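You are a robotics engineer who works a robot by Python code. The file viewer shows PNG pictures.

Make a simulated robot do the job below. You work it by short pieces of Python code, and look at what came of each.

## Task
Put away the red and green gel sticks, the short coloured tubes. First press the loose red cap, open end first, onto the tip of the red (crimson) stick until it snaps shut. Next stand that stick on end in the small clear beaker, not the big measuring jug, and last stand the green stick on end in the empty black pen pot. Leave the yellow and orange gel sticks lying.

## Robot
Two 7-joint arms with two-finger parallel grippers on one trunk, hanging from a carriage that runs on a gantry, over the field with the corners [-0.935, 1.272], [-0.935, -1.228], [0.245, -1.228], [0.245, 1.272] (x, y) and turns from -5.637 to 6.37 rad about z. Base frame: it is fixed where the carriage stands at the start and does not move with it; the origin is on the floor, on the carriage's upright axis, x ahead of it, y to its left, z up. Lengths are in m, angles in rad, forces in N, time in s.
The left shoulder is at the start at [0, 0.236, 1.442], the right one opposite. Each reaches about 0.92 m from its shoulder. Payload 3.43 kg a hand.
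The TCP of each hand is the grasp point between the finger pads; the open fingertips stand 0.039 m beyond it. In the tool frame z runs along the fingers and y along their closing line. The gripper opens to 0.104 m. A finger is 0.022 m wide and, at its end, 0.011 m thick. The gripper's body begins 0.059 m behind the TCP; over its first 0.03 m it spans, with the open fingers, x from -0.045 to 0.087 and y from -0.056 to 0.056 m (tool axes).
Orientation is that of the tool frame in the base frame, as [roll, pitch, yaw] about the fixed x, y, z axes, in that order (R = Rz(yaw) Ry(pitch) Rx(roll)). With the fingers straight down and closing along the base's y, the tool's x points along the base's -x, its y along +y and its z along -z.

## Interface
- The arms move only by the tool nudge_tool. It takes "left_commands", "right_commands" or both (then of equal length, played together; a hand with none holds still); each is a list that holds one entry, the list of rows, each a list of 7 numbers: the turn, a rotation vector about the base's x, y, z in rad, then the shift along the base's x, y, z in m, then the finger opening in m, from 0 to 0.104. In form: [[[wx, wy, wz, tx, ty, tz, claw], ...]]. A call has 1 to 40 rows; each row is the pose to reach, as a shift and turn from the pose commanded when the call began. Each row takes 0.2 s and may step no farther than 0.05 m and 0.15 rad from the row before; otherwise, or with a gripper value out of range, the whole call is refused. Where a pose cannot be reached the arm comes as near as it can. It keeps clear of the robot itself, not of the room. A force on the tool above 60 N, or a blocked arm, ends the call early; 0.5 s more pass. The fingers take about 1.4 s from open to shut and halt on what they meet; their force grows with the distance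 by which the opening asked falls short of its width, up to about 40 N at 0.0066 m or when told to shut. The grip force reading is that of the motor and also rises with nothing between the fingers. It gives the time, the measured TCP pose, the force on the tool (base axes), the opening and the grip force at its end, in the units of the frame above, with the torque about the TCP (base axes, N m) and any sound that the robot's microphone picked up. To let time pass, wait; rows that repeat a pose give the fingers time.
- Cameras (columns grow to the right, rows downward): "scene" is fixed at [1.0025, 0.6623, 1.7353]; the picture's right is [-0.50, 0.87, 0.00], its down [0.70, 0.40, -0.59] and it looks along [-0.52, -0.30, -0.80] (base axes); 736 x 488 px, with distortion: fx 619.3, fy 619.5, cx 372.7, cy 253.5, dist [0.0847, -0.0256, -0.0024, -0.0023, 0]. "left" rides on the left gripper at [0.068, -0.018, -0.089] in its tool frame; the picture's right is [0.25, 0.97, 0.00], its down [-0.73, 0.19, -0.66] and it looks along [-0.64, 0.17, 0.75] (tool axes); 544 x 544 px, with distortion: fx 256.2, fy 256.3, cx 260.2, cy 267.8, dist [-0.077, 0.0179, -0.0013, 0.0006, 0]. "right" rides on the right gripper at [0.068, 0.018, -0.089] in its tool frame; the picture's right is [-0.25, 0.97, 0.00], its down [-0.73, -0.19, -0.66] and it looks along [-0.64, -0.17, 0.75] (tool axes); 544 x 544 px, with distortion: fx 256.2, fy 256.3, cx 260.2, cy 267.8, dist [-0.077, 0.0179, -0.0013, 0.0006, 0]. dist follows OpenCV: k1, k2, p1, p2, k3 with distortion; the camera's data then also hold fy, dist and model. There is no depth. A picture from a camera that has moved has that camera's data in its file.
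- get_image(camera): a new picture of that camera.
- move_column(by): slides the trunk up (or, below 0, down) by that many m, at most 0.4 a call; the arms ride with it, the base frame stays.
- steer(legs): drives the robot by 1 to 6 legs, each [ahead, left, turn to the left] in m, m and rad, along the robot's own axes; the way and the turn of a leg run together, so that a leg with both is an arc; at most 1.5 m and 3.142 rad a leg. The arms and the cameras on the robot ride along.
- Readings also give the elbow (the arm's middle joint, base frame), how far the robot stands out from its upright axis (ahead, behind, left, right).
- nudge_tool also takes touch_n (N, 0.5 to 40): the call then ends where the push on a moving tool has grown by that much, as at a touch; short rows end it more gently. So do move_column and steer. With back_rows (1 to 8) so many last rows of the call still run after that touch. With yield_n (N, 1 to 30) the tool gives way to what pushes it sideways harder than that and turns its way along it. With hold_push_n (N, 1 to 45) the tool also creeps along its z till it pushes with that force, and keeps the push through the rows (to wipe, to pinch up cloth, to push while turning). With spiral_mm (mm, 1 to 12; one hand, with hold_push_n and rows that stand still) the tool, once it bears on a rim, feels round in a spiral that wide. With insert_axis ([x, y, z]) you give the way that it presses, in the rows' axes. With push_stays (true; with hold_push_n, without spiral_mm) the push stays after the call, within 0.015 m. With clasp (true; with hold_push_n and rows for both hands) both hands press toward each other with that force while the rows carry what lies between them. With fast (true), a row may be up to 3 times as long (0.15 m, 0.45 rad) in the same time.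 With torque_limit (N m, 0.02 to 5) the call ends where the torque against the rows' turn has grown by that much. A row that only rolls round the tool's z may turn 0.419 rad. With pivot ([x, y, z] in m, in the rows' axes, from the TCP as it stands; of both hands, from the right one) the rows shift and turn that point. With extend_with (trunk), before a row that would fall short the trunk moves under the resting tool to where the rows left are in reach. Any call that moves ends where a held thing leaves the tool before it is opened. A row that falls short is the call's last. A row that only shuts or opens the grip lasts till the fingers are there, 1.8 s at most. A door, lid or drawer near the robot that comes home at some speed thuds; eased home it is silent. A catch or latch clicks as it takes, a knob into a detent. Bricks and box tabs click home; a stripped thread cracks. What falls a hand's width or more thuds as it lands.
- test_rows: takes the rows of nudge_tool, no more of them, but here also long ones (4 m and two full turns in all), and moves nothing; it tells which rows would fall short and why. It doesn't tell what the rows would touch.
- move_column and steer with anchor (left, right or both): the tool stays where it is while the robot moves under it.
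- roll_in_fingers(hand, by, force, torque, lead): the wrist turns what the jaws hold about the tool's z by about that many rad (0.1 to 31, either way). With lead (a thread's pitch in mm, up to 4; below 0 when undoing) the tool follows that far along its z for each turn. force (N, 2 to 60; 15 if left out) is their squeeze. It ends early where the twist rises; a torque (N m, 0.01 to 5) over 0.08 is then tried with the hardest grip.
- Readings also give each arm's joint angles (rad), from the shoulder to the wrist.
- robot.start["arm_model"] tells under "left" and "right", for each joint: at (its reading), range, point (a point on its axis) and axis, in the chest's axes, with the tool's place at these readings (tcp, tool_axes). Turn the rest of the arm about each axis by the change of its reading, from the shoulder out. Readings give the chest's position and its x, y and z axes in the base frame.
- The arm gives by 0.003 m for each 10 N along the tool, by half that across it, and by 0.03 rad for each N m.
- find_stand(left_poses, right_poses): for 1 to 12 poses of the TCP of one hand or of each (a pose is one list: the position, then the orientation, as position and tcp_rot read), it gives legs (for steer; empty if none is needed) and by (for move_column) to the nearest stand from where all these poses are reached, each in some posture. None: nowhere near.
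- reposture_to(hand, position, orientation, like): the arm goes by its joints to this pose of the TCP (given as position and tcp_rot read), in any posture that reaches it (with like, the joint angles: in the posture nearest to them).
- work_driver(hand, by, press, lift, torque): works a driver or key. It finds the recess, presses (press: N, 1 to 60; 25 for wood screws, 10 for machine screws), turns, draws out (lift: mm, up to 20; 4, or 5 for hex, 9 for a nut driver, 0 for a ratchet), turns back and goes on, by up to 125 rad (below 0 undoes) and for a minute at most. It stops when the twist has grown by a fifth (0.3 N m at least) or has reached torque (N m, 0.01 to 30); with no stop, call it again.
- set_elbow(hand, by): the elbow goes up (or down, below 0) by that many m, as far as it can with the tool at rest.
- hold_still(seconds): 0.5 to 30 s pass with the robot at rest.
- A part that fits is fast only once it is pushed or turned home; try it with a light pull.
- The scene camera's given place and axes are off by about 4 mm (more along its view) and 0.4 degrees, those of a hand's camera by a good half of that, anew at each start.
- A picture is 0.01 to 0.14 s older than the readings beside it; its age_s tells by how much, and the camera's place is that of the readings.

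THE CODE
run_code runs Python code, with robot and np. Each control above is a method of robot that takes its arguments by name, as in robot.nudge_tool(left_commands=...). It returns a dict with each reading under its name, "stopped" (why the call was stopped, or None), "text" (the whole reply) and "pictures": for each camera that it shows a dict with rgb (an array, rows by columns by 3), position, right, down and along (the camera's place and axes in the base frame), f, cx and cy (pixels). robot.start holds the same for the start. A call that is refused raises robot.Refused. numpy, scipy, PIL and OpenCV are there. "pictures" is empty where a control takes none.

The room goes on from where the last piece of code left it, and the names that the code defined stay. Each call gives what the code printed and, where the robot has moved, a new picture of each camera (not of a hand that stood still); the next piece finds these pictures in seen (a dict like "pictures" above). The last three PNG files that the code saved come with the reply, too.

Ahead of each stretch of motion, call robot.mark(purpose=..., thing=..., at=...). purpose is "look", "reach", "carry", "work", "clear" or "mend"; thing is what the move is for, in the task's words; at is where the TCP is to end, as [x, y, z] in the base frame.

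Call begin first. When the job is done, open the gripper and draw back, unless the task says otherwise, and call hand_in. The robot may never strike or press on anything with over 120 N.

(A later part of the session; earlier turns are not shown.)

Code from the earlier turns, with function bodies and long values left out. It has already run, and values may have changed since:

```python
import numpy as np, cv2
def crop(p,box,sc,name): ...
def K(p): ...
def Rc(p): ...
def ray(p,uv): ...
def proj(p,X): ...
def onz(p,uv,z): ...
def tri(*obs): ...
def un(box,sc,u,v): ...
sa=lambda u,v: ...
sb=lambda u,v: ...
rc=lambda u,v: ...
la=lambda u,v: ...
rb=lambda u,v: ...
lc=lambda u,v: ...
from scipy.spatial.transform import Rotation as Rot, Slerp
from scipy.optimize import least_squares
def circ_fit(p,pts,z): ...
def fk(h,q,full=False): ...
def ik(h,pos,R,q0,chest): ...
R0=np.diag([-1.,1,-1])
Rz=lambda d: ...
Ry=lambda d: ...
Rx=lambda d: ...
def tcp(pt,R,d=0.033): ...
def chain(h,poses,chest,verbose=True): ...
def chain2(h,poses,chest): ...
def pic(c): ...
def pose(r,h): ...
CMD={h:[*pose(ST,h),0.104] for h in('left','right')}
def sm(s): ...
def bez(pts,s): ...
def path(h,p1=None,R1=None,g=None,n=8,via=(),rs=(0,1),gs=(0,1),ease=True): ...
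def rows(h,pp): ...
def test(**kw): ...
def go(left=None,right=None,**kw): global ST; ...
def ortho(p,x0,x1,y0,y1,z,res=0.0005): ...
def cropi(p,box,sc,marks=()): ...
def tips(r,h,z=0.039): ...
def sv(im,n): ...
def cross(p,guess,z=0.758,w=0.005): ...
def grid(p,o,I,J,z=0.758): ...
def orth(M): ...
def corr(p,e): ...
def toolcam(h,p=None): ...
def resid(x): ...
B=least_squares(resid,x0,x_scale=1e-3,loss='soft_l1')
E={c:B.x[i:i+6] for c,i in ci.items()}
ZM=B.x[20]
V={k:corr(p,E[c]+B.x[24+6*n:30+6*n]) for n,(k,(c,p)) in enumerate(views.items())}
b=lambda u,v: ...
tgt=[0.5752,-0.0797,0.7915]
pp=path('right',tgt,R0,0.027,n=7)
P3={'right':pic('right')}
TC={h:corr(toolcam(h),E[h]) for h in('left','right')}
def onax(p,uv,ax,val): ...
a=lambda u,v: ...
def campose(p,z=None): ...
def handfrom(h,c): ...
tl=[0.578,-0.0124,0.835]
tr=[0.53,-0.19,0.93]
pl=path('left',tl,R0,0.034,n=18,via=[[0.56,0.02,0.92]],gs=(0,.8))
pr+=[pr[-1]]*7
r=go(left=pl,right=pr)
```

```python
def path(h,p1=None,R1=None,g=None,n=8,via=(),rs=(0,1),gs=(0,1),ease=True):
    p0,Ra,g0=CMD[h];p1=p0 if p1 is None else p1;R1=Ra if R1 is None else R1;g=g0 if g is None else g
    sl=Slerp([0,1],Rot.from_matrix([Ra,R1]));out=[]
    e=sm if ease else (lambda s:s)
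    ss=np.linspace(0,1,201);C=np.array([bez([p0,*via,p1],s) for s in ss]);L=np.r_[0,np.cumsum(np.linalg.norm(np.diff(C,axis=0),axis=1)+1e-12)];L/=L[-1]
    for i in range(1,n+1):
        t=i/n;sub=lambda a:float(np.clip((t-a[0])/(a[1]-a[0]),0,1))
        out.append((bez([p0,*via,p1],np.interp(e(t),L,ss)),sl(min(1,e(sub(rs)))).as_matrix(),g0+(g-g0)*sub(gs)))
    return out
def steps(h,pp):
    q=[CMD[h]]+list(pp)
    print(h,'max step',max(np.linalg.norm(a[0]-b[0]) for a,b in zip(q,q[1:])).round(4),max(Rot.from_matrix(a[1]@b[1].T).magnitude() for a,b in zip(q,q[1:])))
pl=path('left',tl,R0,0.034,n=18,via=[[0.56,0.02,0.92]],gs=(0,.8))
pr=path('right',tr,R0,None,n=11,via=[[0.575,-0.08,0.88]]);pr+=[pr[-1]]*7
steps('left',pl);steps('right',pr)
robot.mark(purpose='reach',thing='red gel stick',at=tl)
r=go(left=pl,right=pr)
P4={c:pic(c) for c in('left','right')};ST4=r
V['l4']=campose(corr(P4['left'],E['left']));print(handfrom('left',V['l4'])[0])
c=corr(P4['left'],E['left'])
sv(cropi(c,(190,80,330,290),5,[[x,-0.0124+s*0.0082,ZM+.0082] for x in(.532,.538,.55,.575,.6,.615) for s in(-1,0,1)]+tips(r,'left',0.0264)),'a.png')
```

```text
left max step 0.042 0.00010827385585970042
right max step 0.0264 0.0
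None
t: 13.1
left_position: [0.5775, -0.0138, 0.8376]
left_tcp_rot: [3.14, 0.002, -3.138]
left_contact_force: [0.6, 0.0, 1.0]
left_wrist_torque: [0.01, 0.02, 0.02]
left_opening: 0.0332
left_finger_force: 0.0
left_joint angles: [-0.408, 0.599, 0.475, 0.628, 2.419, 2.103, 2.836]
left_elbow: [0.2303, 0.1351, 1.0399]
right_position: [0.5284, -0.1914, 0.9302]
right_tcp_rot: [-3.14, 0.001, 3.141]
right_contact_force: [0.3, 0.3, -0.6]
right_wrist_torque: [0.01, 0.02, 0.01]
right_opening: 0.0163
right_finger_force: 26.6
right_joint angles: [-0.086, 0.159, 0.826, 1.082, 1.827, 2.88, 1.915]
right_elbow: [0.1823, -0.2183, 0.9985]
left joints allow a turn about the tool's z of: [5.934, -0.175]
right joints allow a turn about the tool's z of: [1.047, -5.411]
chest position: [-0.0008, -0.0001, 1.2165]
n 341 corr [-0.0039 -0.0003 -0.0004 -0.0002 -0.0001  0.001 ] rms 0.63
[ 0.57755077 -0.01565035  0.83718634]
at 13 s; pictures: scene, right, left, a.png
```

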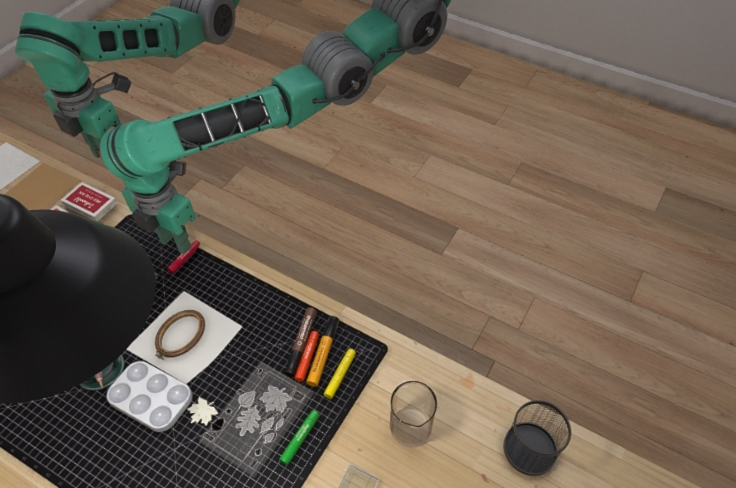

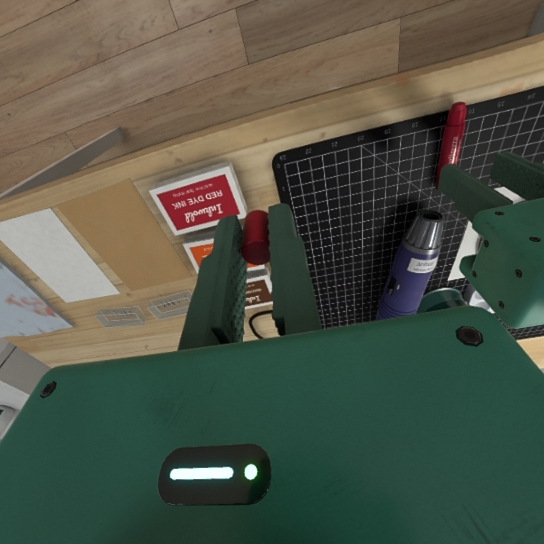

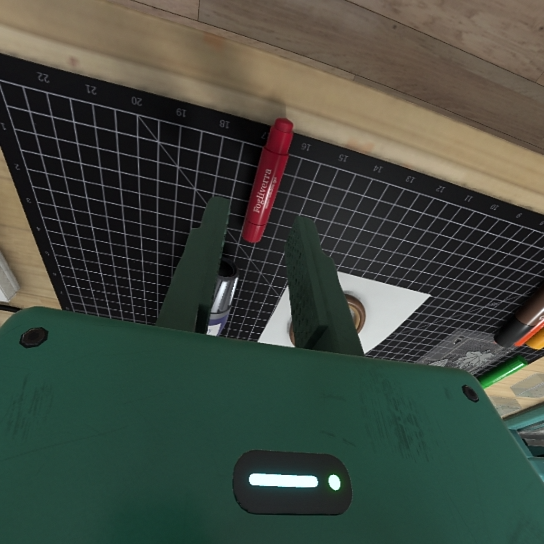

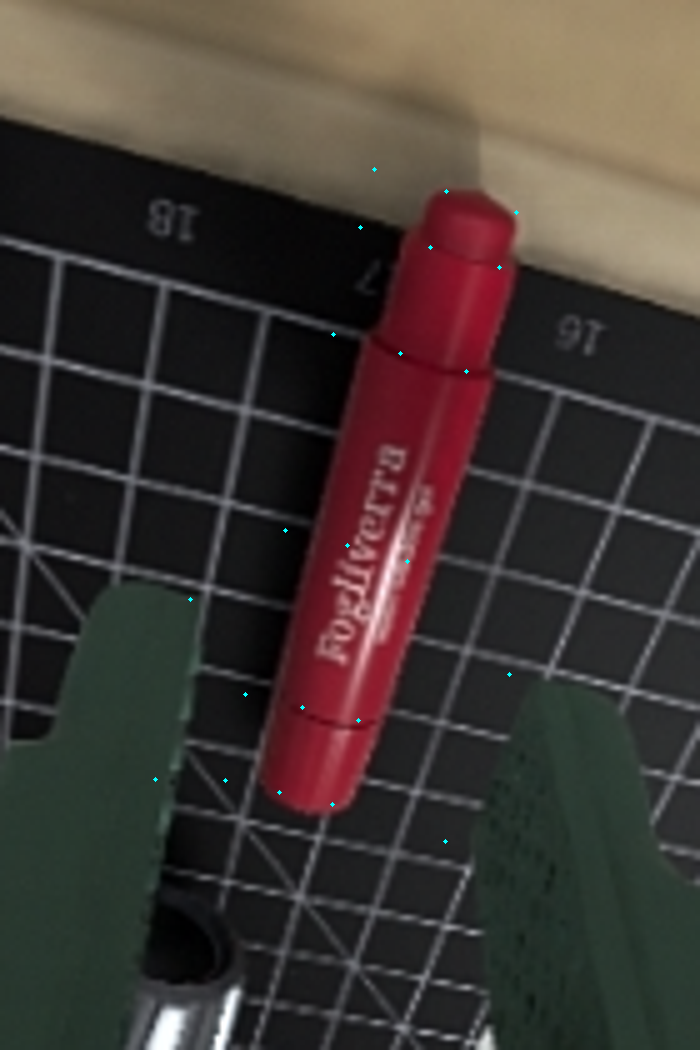

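```python
tgt=np.array([0.5785,-0.0094,0.7848])
robot.mark(purpose='reach',thing='red gel stick',at=list(tgt))
pp=path('left',tgt,R0,0.024,n=6)
t2=tgt-[0,0,0.0008]
pp+=[(t2,R0,0.019),(t2,R0,0.0)]
r=go(left=pp)
P5={'left':pic('left')};ST5=r
V['l5']=campose(corr(P5['left'],E['left']));print(handfrom('left',V['l5']))
sv(cropi(P5['left'],(200,80,320,290),5),'a.png')
```

```text
None
t: 20.6
left_position: [0.5784, -0.0103, 0.7868]
left_tcp_rot: [-3.139, -0.001, -3.14]
left_contact_force: [-0.1, 0.7, 3.2]
left_wrist_torque: [0.02, 0.05, -0.01]
left_opening: 0.0161
left_finger_force: 36.1
left_joint angles: [-0.403, 0.628, 0.36, 0.609, 2.506, 1.948, 2.911]
left_elbow: [0.2308, 0.1381, 1.0288]
right_position: [0.5285, -0.1913, 0.9301]
right_tcp_rot: [-3.14, 0.001, 3.141]
right_contact_force: [-0.2, 0.2, 0.0]
right_wrist_torque: [0.01, 0.0, -0.02]
right_opening: 0.0163
right_finger_force: 26.9
right_joint angles: [-0.086, 0.157, 0.831, 1.079, 1.826, 2.88, 1.915]
right_elbow: [0.1823, -0.2183, 0.9985]
left joints allow a turn about the tool's z of: [5.934, 0.0]
chest position: [-0.0007, 0.0, 1.2162]
n 192 corr [-0.0033 -0.0006 -0.0001  0.0024  0.0005  0.0009] rms 0.15
(array([ 0.57800077, -0.0119715 ,  0.78643862]), array([[-9.99999654e-01, -7.91410624e-04, -2.55713959e-04],
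       [-7.91520940e-04,  9.99999594e-01,  4.31594840e-04],
       [ 2.55372286e-04,  4.31797093e-04, -9.99999874e-01]]))
at 21 s; pictures: scene, left, a.png
```

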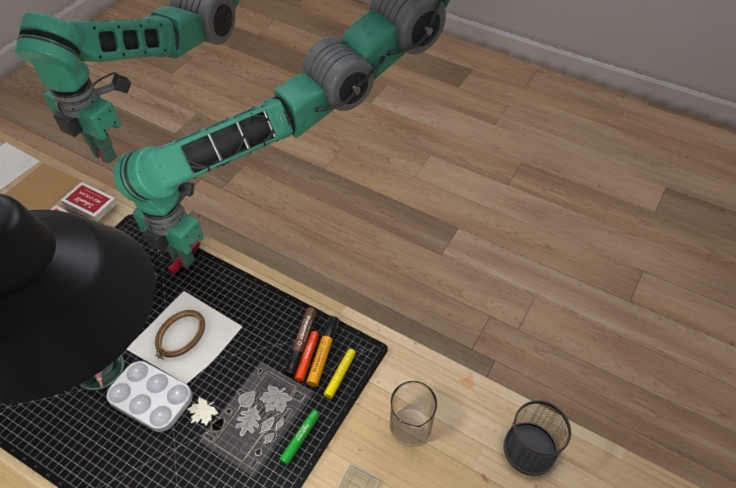

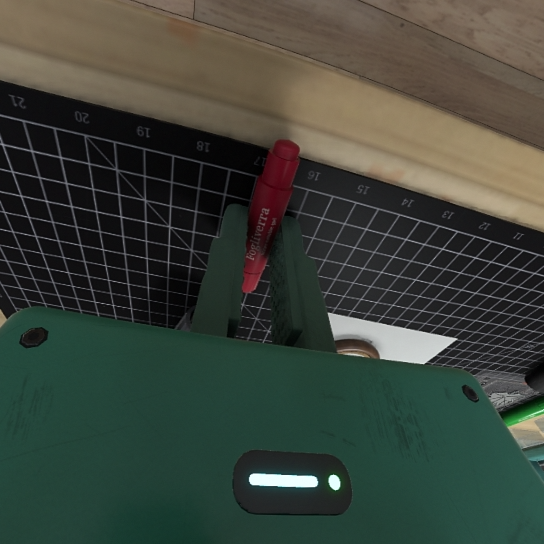

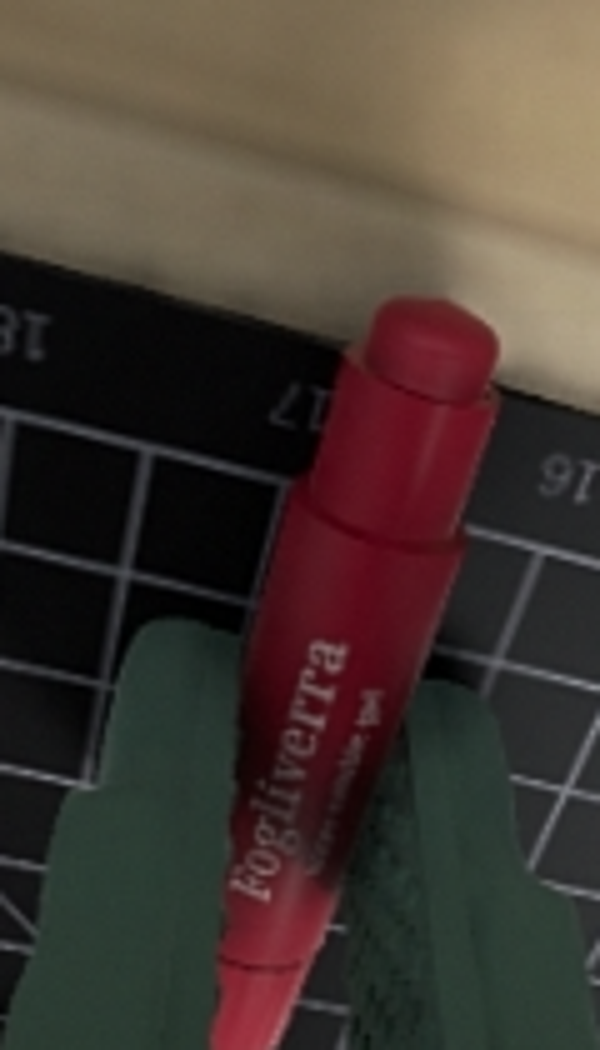

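```python
def sm(s,a=0.22):
    v=1/(1-a)
    return v*s*s/(2*a) if s<a else (1-v*(1-s)**2/(2*a) if s>1-a else v*(s-a/2))
M=np.array([0.53,0.07,0.85])
Rm=Rz(-170)@Ry(90)@R0
tl=M-0.0165*Rm[:,2]
pl=path('left',tl,Rm,None,n=32,via=[[0.578,-0.01,0.88],[0.56,0.15,0.88]],rs=(0.1,1))
tr=M+[0.0015,0.0015,0.046+0.010+0.030]
CMD['right'][2]=0.0
pr=[tuple(CMD['right'])]*22+path('right',tr,R0,0.0,n=13,via=[[0.55,0.03,0.96]])
pl+=[pl[-1]]*3
steps('left',pl);steps('right',pr)
test(left=pl,right=pr)
for (p,R,_),(q,Q,_) in list(zip(pl,pr))[::2]:
    w=p-0.214*R[:,2];cam=q+Q@[0.085,0.02,-0.1];lc_=p+R@[0.085,-0.02,-0.1]
    low=min((p+R@np.array(v))[2] for v in([-.037,0,.0245],[.046,0,.022],[-.03,.056,-.059],[-.03,-.056,-.059],[.03,-.056,-.059],[.03,.056,-.059]))
    print(p.round(3),'wrist',w.round(3),'d cam %.3f'%np.linalg.norm(w-cam),'low %.3f'%low,'cams %.3f'%np.linalg.norm(lc_-cam))
```

```text
left max step 0.0079 0.1343597606686287
right max step 0.0261 0.0
left hand would fall short: row 12, 13, 14, 15, 16, 17, 18, 19, 20, 21, 22, 23, 24, 25 (row 12: the arm would meet the other arm; short by 0.007 m and 0.122 rad; another posture of the arm reaches the last pose; with extend_with the robot looks for a place from which the rows are in reach)
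right hand would fall short: row 23, 24 (row 23: the arm would meet the other arm; short by 0.004 m and 0.0 rad; the last pose is in reach with the trunk moved by -0.15 m; with extend_with the robot looks for a place from which the rows are in reach)
[ 0.578 -0.009  0.785] wrist [ 0.578 -0.009  0.999] d cam 0.211 low 0.760 cams 0.208
[ 0.578 -0.009  0.789] wrist [ 0.578 -0.009  1.003] d cam 0.211 low 0.765 cams 0.205
[ 0.578 -0.008  0.798] wrist [ 0.579 -0.013  1.012] d cam 0.207 low 0.773 cams 0.200
[ 0.578 -0.005  0.811] wrist [ 0.579 -0.028  1.024] d cam 0.195 low 0.786 cams 0.193
[0.577 0.002 0.825] wrist [ 0.575 -0.051  1.032] d cam 0.176 low 0.799 cams 0.190
[0.575 0.012 0.837] wrist [ 0.563 -0.078  1.031] d cam 0.150 low 0.810 cams 0.191
[0.573 0.024 0.847] wrist [ 0.543 -0.097  1.021] d cam 0.123 low 0.819 cams 0.196
[0.57  0.037 0.855] wrist [ 0.518 -0.107  1.005] d cam 0.100 low 0.825 cams 0.206
[0.566 0.051 0.862] wrist [ 0.488 -0.106  0.983] d cam 0.090 low 0.830 cams 0.219
[0.561 0.066 0.866] wrist [ 0.454 -0.095  0.959] d cam 0.104 low 0.832 cams 0.233
[0.554 0.08  0.868] wrist [ 0.419 -0.073  0.933] d cam 0.140 low 0.830 cams 0.250
[0.543 0.09  0.866] wrist [ 0.381 -0.044  0.906] d cam 0.186 low 0.824 cams 0.260
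[0.529 0.087 0.86 ] wrist [ 0.345 -0.019  0.88 ] d cam 0.217 low 0.818 cams 0.233
[0.521 0.078 0.855] wrist [0.321 0.003 0.862] d cam 0.237 low 0.817 cams 0.189
[0.516 0.071 0.852] wrist [0.308 0.02  0.853] d cam 0.246 low 0.814 cams 0.153
[0.514 0.068 0.85 ] wrist [0.304 0.029 0.85 ] d cam 0.248 low 0.813 cams 0.127
[0.514 0.067 0.85 ] wrist [0.303 0.03  0.85 ] d cam 0.247 low 0.813 cams 0.114
[0.514 0.067 0.85 ] wrist [0.303 0.03  0.85 ] d cam 0.243 low 0.813 cams 0.109
at 21 s; pictures: scene
```

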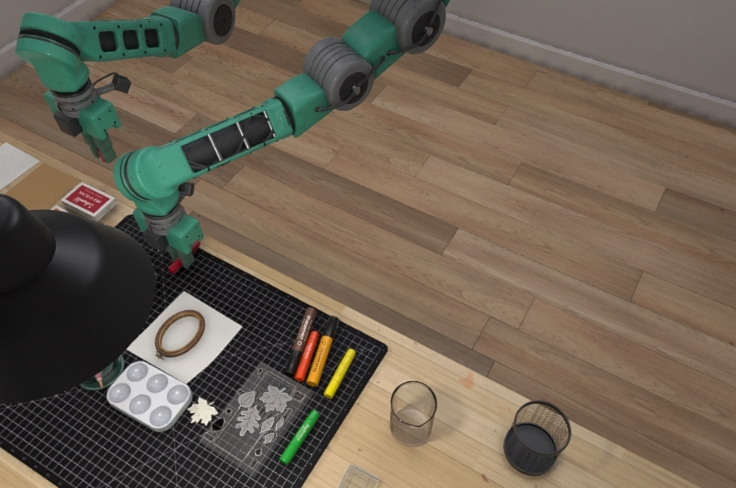

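```python
def path(h,p1=None,R1=None,g=None,n=8,via=(),rs=(0,1),gs=(0,1),ps=(0,1),ease=True):
    p0,Ra,g0=CMD[h];p1=p0 if p1 is None else p1;R1=Ra if R1 is None else R1;g=g0 if g is None else g
    sl=Slerp([0,1],Rot.from_matrix([Ra,R1]));out=[]
    e=sm if ease else (lambda s:s)
    ss=np.linspace(0,1,201);C=np.array([bez([p0,*via,p1],s) for s in ss]);L=np.r_[0,np.cumsum(np.linalg.norm(np.diff(C,axis=0),axis=1)+1e-12)];L/=L[-1]
    for i in range(1,n+1):
        t=i/n;sub=lambda a:float(np.clip((t-a[0])/(a[1]-a[0]),0,1))
        out.append((bez([p0,*via,p1],np.interp(e(sub(ps)),L,ss)),sl(min(1,e(sub(rs)))).as_matrix(),g0+(g-g0)*sub(gs)))
    return out
M=np.array([0.52,0.125,0.85])
Rm=Rz(-165)@Ry(90)@R0
tl=M-0.0165*Rm[:,2]
pl=path('left',tl,Rm,None,n=32,via=[[0.578,-0.01,0.85],[0.54,0.08,0.855]],rs=(0.15,1),ps=(0,.5))
tr=M+[0.0015,0.0015,0.046+0.011+0.030]
pr=[tuple(CMD['right'])]*25+path('right',tr,R0,0.0,n=13,via=[[0.55,0.05,0.96]])
pl+=[pl[-1]]*6
steps('left',pl);steps('right',pr)
test(left=pl,right=pr)
```

```text
left max step 0.0147 0.13936357734044955
right max step 0.0316 0.0
every row is in reach
at 21 s; pictures: scene
```

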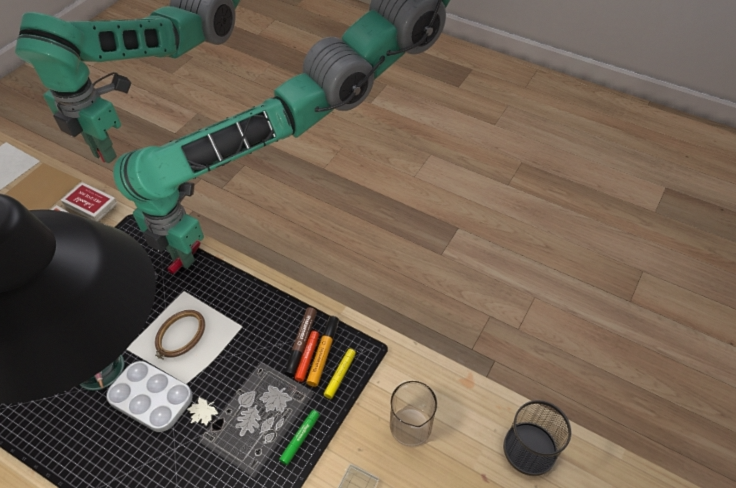

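```python
robot.mark(purpose='carry',thing='loose red cap and red gel stick',at=list(tr))
r=go(left=pl,right=pr)
P6={c:pic(c) for c in('left','right')};ST6=r
sv(cropi(P6['left'],(210,30,360,260),5),'a.png')
sv(cropi(P6['right'],(190,140,330,280),7),'b.png')
```

```text
None
t: 28.6
left_position: [0.5031, 0.1208, 0.8507]
left_tcp_rot: [2.152, -1.567, 1.255]
left_contact_force: [0.2, -0.4, -0.2]
left_wrist_torque: [-0.02, -0.02, -0.02]
left_opening: 0.0161
left_finger_force: 39.7
left_joint angles: [-0.525, -0.723, 1.033, 1.089, 1.159, 0.935, 1.564]
left_elbow: [-0.0211, 0.2447, 0.9538]
right_position: [0.5209, 0.126, 0.9381]
right_tcp_rot: [-3.14, 0.001, 3.141]
right_contact_force: [-0.1, -0.1, 0.1]
right_wrist_torque: [-0.02, -0.01, 0.0]
right_opening: 0.0163
right_finger_force: 26.8
right_joint angles: [-0.609, 0.794, 0.188, 0.979, 2.103, 2.566, 2.716]
right_elbow: [0.2219, -0.083, 1.0426]
left joints allow a turn about the tool's z of: [4.712, -1.571]
right joints allow a turn about the tool's z of: [0.175, -5.934]
chest position: [-0.0009, -0.0001, 1.2162]
at 29 s; pictures: scene, right, left, a.png, b.png
```

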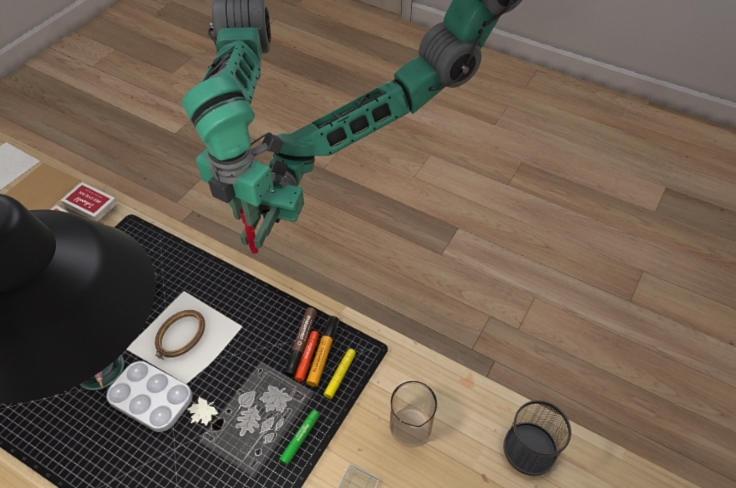

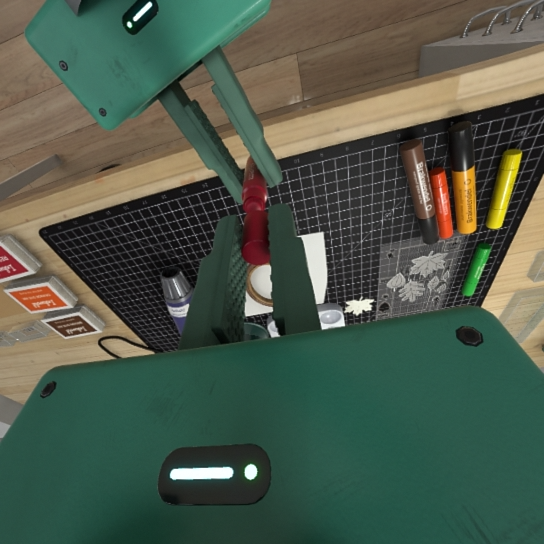

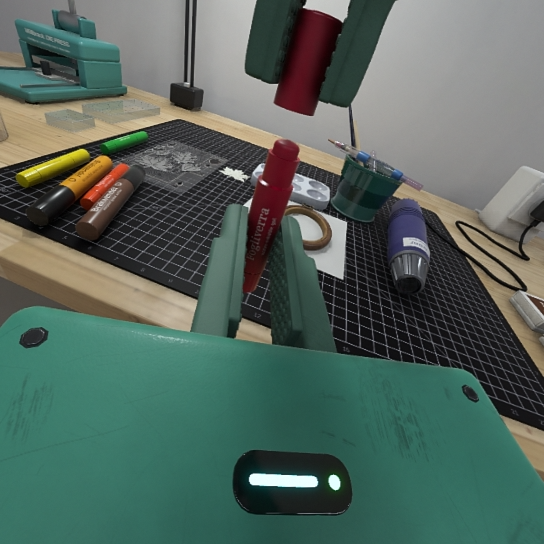

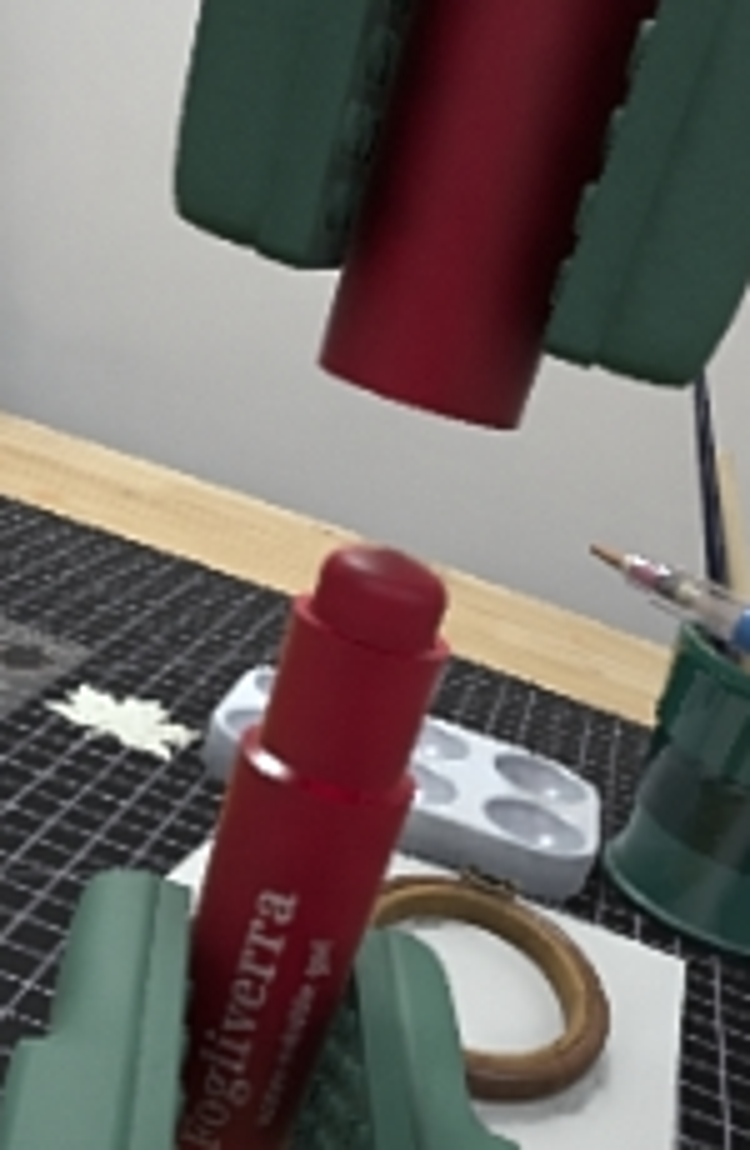

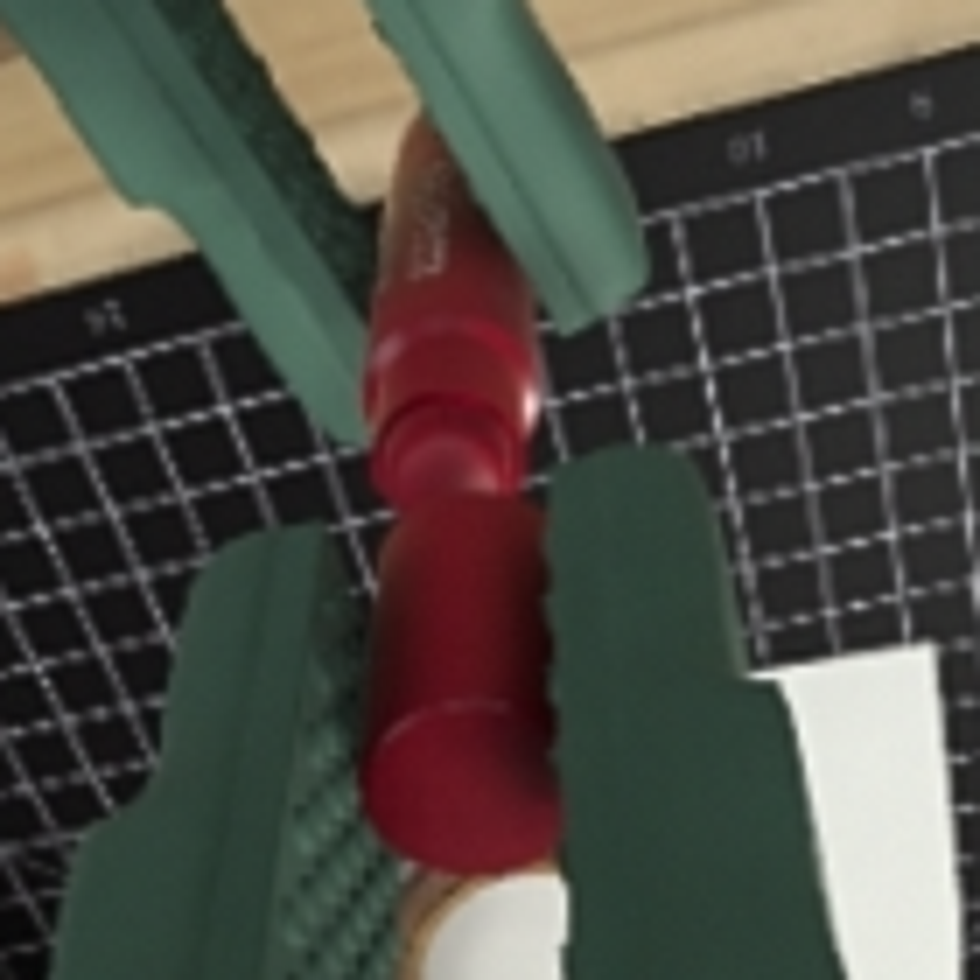

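```python
def wcam(h,r,p):
    t,R=pose(r,h);q=dict(p);q['position']=t+R@TC[h]['position'];q['right'],q['down'],q['along']=(R@Rc(TC[h])).T;return q
cl,cr=wcam('left',ST6,P6['left']),wcam('right',ST6,P6['right'])
a=lambda u,v:un((210,30),5,u,v);b=lambda u,v:un((190,140),7,u,v)
print('shoulder',tri((cl,a(329,766)),(cr,b(453,400))))
print('neck top',tri((cl,a(373,624)),(cr,b(448,464))))
print('cap rim',tri((cl,a(420,392)),(cr,b(473,582))))
print('cap top',tri((cl,(321.5,15.5)),(cr,b(468,789))))
def ring(c,r,ax=(0,0,1),n=20):
    ax=np.array(ax,float);ax/=np.linalg.norm(ax);u=np.cross(ax,[0.3,1,0.1]);u/=np.linalg.norm(u);v=np.cross(ax,u)
    return [np.array(c)+r*(np.cos(t)*u+np.sin(t)*v) for t in np.linspace(0,2*np.pi,n,endpoint=False)]
tL,RL=pose(ST6,'left');tR,RR=pose(ST6,'right')
mk=[]
for x,rad in((.040,.0068),(.028,.0082),(-.022,.0082)): mk+=ring(tL+RL@[x,0,.0165],rad,RL[:,0]);print(tL+RL@[x,0,.0165])
for z in(.0028,.0305): mk+=ring(tR+RR@[-.0003,0,z],.0083,RR[:,2]);print(tR+RR@[-.0003,0,z])
sv(cropi(cl,(220,0,360,300),4,mk),'a.png')
sv(cropi(cr,(215,145,300,275),8,mk),'b.png')
```

```text
shoulder (array([0.5203, 0.1244, 0.8786]), [0.0007, 0.0007])
neck top (array([0.52  , 0.1244, 0.8913]), [0.0008, 0.0008])
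cap rim (array([0.5219, 0.1264, 0.9081]), [0.0009, 0.0009])
cap top (array([0.5211, 0.1265, 0.9355]), [0.0008, 0.0008])
[0.51906941 0.12527227 0.89066532]
[0.51905526 0.12522897 0.87866541]
[0.51899631 0.12504854 0.82866577]
[0.5212028  0.12599536 0.9353003 ]
[0.52123047 0.12595123 0.90760035]
at 29 s; pictures: a.png, b.png
```

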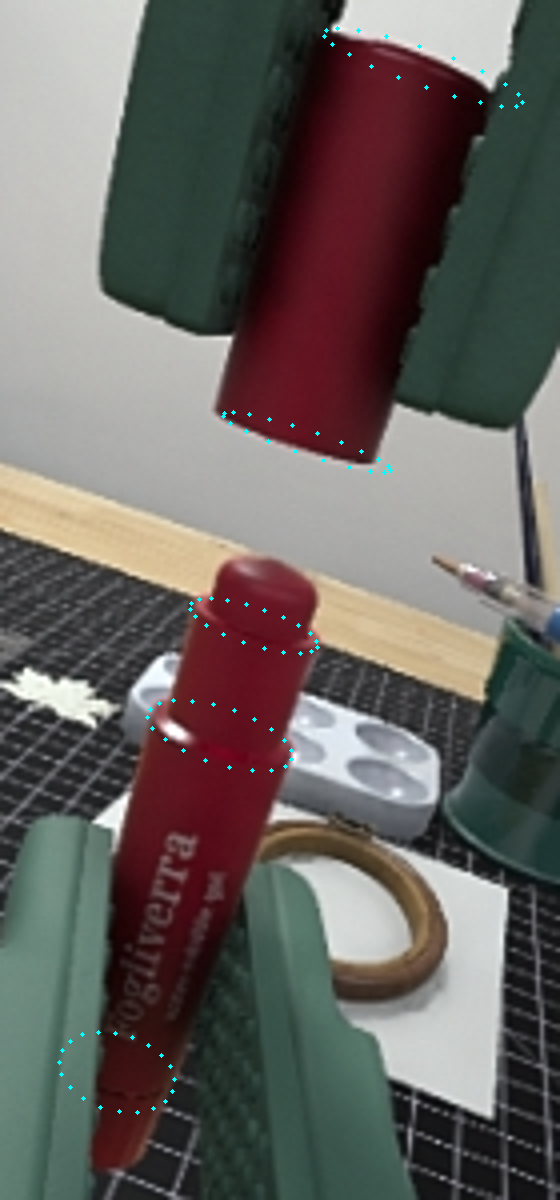

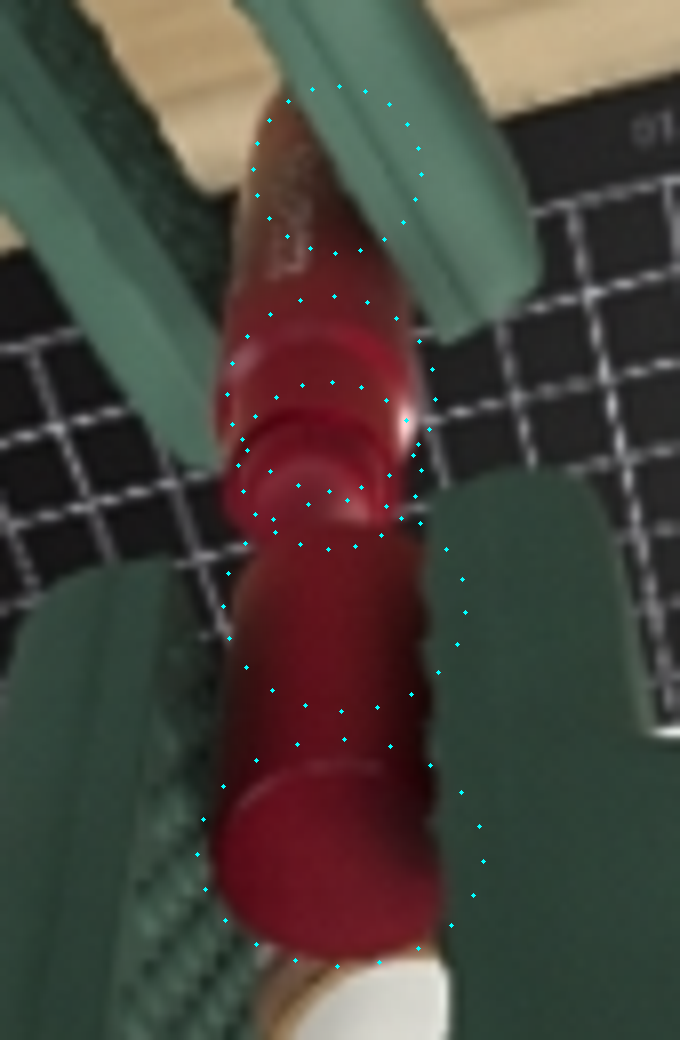

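```python
tgt=CMD['right'][0]+[-0.0018,-0.0020,-0.014]
robot.mark(purpose='carry',thing='loose red cap',at=list(tgt))
r=go(right=path('right',tgt,None,None,n=5,via=[CMD['right'][0]+[-0.0018,-0.002,-0.003]]),touch_n=3)
P7={c:pic(c) for c in('left','right')};ST7=r
sv(cropi(P7['left'],(240,90,340,210),9),'a.png')
sv(cropi(P7['right'],(215,160,300,275),9),'b.png')
```

```text
None
t: 30.0
left_position: [0.5029, 0.1207, 0.8507]
left_tcp_rot: [2.174, -1.565, 1.231]
left_contact_force: [0.4, -0.1, 0.1]
left_wrist_torque: [-0.01, 0.0, 0.0]
left_opening: 0.0161
left_finger_force: 39.9
left_joint angles: [-0.525, -0.723, 1.033, 1.089, 1.159, 0.935, 1.564]
left_elbow: [-0.0211, 0.2447, 0.9538]
right_position: [0.5192, 0.1248, 0.9226]
right_tcp_rot: [-3.14, 0.001, 3.141]
right_contact_force: [0.4, 0.2, -0.9]
right_wrist_torque: [0.03, 0.03, -0.01]
right_opening: 0.0163
right_finger_force: 27.0
right_joint angles: [-0.607, 0.777, 0.169, 0.995, 2.136, 2.524, 2.747]
right_elbow: [0.2184, -0.0824, 1.0338]
right joints allow a turn about the tool's z of: [0.175, -5.934]
chest position: [-0.001, -0.0001, 1.2162]
at 30 s; pictures: scene, right, a.png, b.png
```

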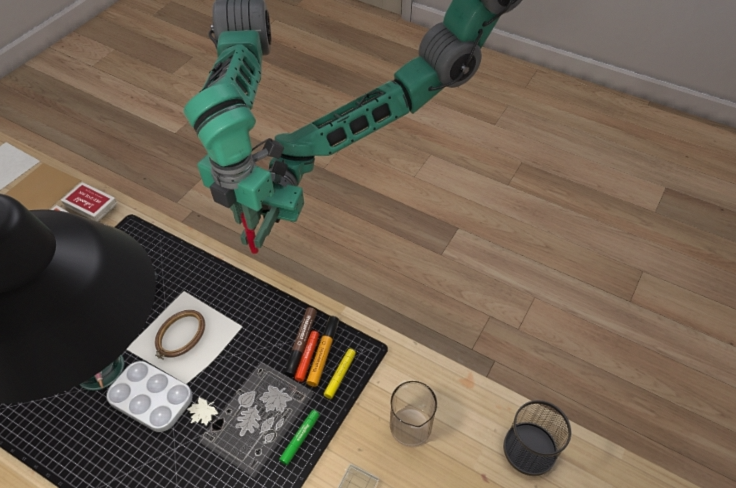

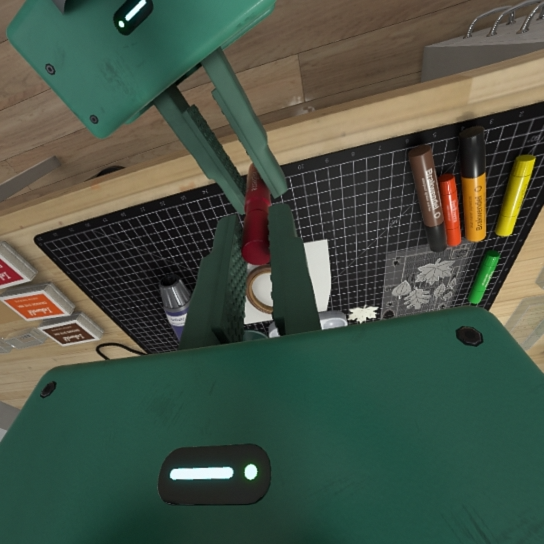

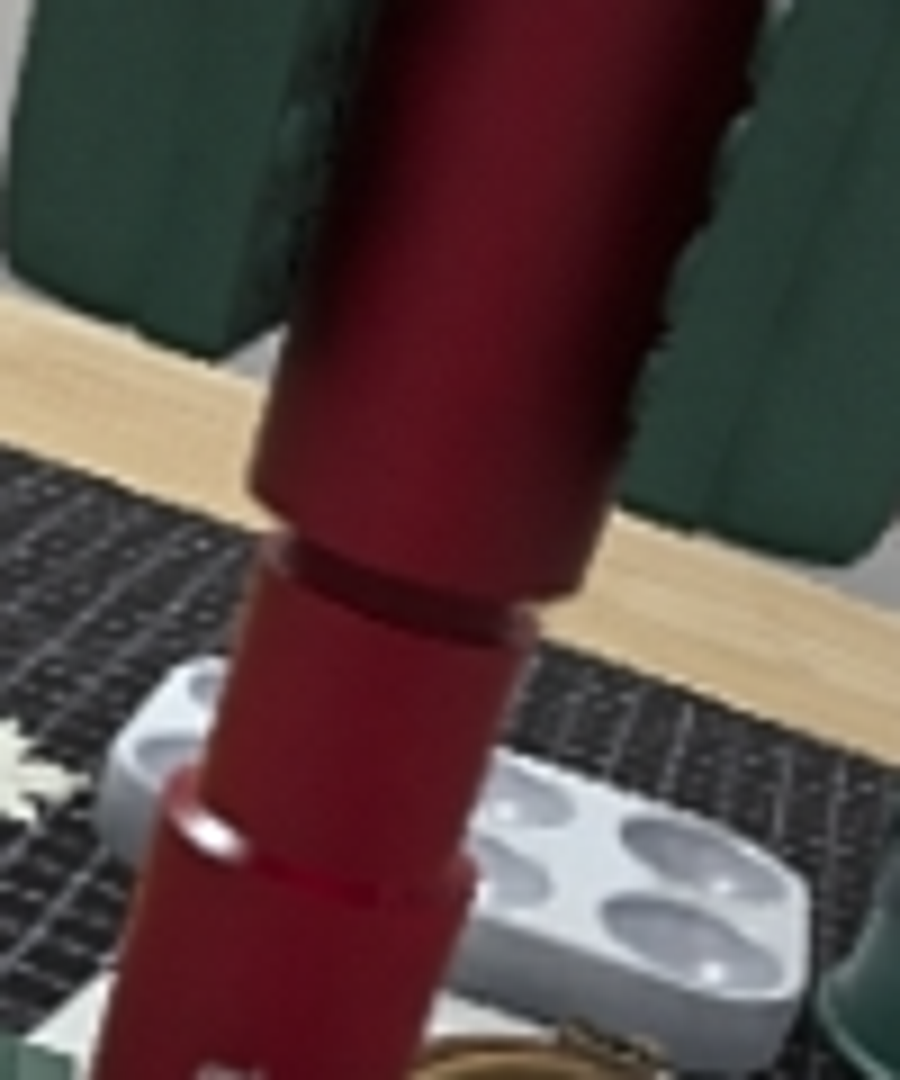

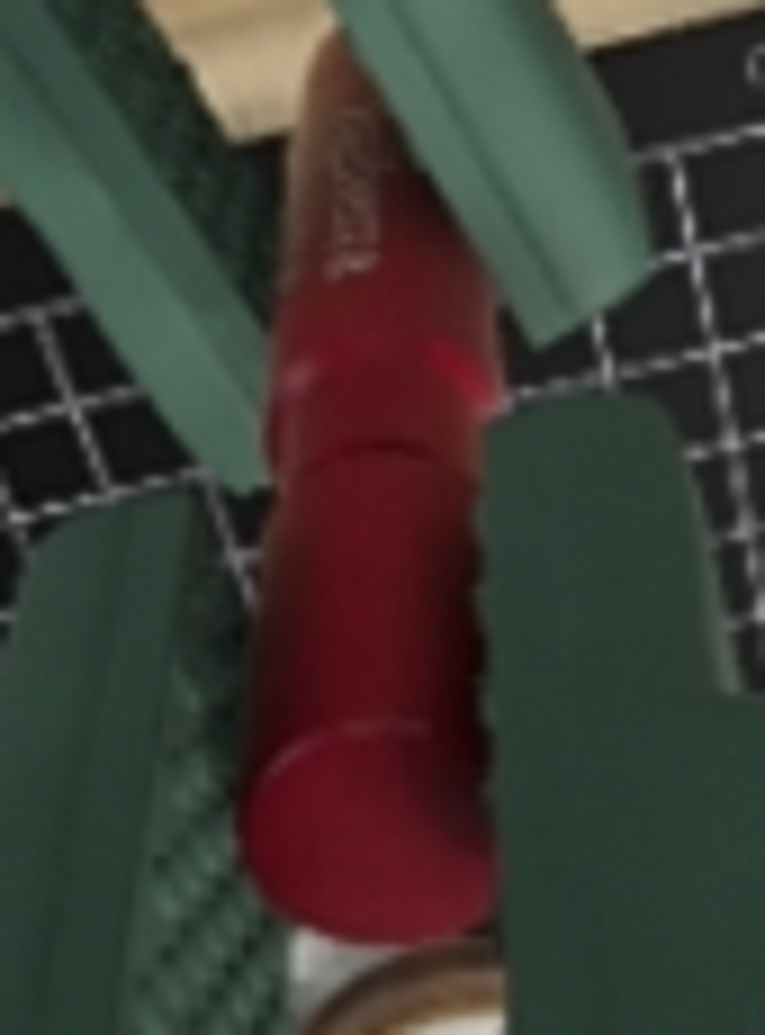

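```python
p0=CMD['right'][0].copy()
tgt=p0+[-0.0007,0,-0.0155]
robot.mark(purpose='work',thing='loose red cap',at=list(tgt))
pp=[(p0+[-0.0007,0,-d],R0,0.0) for d in(.0008,.002,.0035,.0055,.008,.0105,.0125,.014,.0155)]
r=go(right=pp,touch_n=8)
P8={c:pic(c) for c in('left','right')};ST8=r
sv(cropi(P8['left'],(240,90,340,210),7),'a.png')
sv(cropi(P8['right'],(215,160,300,275),7),'b.png')
```

```text
None
t: 32.1
left_position: [0.5026, 0.1196, 0.8483]
left_tcp_rot: [2.716, -1.564, 0.687]
left_contact_force: [-0.1, -0.2, -3.3]
left_wrist_torque: [0.0, 0.06, 0.02]
left_opening: 0.0161
left_finger_force: 40.2
left_joint angles: [-0.525, -0.723, 1.033, 1.087, 1.162, 0.935, 1.562]
left_elbow: [-0.0211, 0.2447, 0.9538]
right_position: [0.5172, 0.124, 0.9091]
right_tcp_rot: [3.141, 0.001, 3.14]
right_contact_force: [-0.2, 0.1, 3.1]
right_wrist_torque: [0.03, 0.01, 0.0]
right_opening: 0.0163
right_finger_force: 26.4
right_joint angles: [-0.607, 0.77, 0.145, 1.002, 2.176, 2.473, 2.786]
right_elbow: [0.2165, -0.0835, 1.0311]
right joints allow a turn about the tool's z of: [0.175, -5.934]
chest position: [-0.0009, -0.0001, 1.2162]
at 32 s; pictures: scene, right, left, a.png, b.png
```

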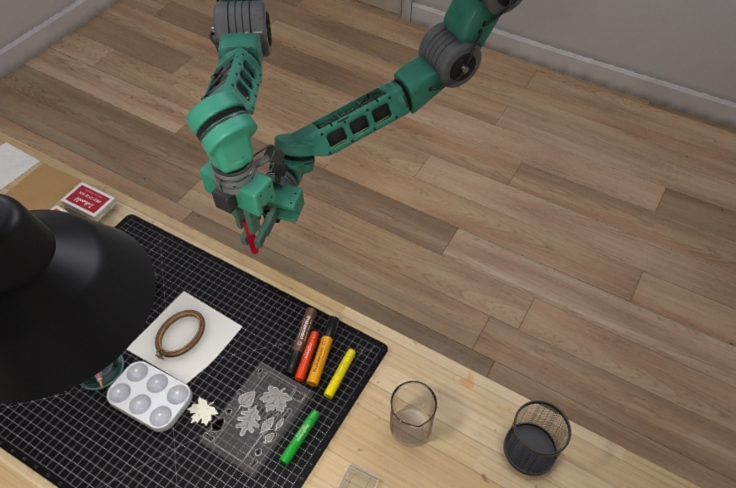

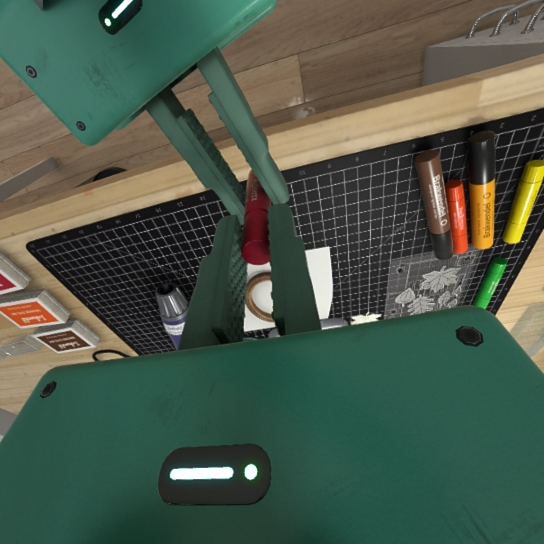

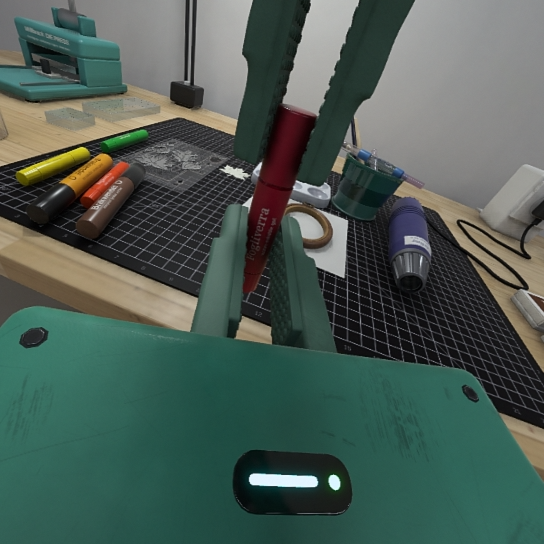

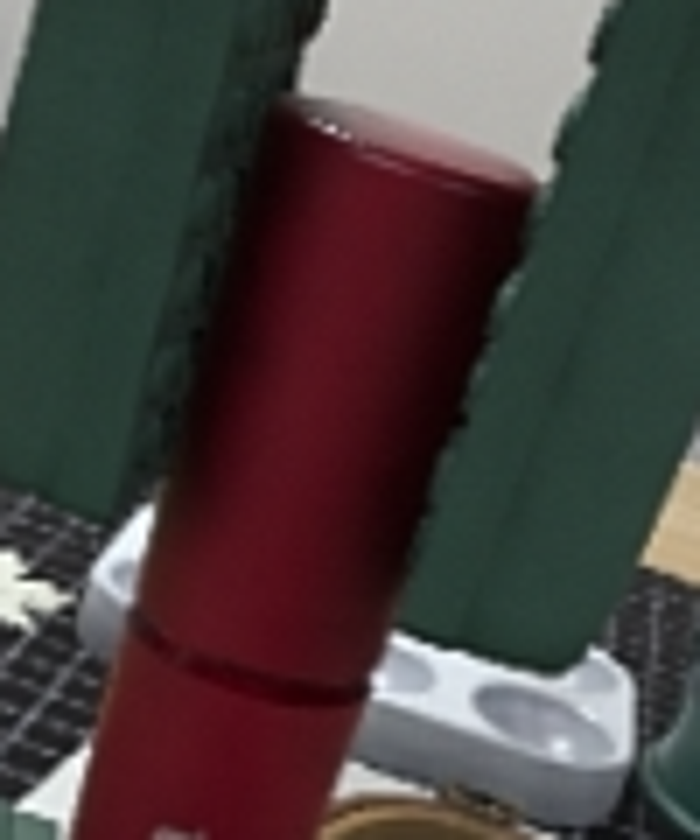

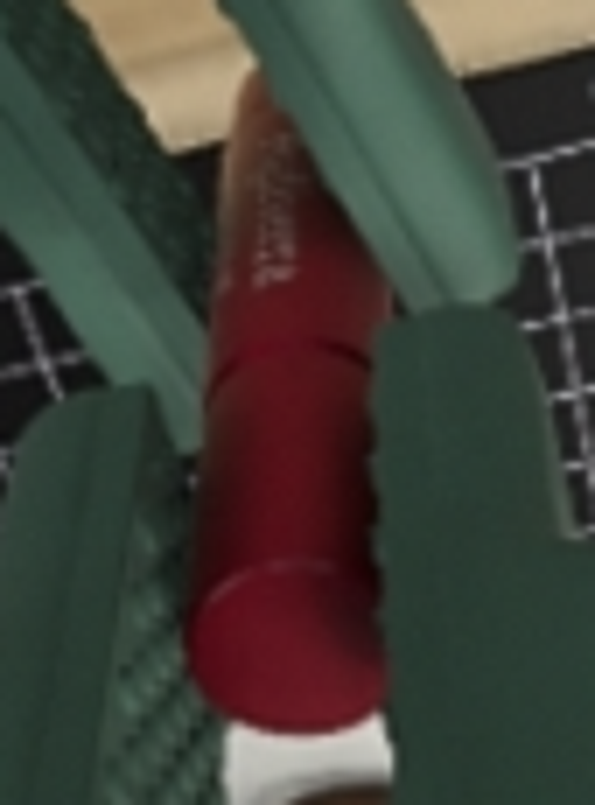

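```python
p0=CMD['right'][0].copy();pneutral=p0.copy()
tgt=p0+[0,0,-0.012]
robot.mark(purpose='work',thing='loose red cap',at=list(tgt))
r=go(right=path('right',tgt,None,None,n=10,ease=False),touch_n=22)
P9={c:pic(c) for c in('left','right')};ST9=r
sv(cropi(P9['left'],(240,90,340,210),7),'a.png')
sv(cropi(P9['right'],(215,160,300,275),7),'b.png')
```

```text
None
t: 34.5
left_position: [0.5038, 0.1203, 0.8458]
left_tcp_rot: [3.041, -1.554, 0.364]
left_contact_force: [5.4, 1.4, -14.7]
left_wrist_torque: [-0.08, 0.32, 0.0]
left_opening: 0.0161
left_finger_force: 39.9
left_joint angles: [-0.522, -0.721, 1.035, 1.08, 1.175, 0.93, 1.559]
left_elbow: [-0.02, 0.2458, 0.9518]
right_position: [0.5188, 0.1242, 0.9039]
right_tcp_rot: [3.139, 0.001, 3.14]
right_contact_force: [-5.3, -1.6, 14.2]
right_wrist_torque: [-0.07, 0.19, 0.04]
right_opening: 0.0163
right_finger_force: 26.9
right_joint angles: [-0.607, 0.771, 0.133, 1.002, 2.197, 2.449, 2.806]
right_elbow: [0.2146, -0.086, 1.0324]
right joints allow a turn about the tool's z of: [0.175, -6.109]
chest position: [-0.0009, -0.0001, 1.2162]
heard: snap
at 35 s; pictures: scene, right, left, a.png, b.png
```

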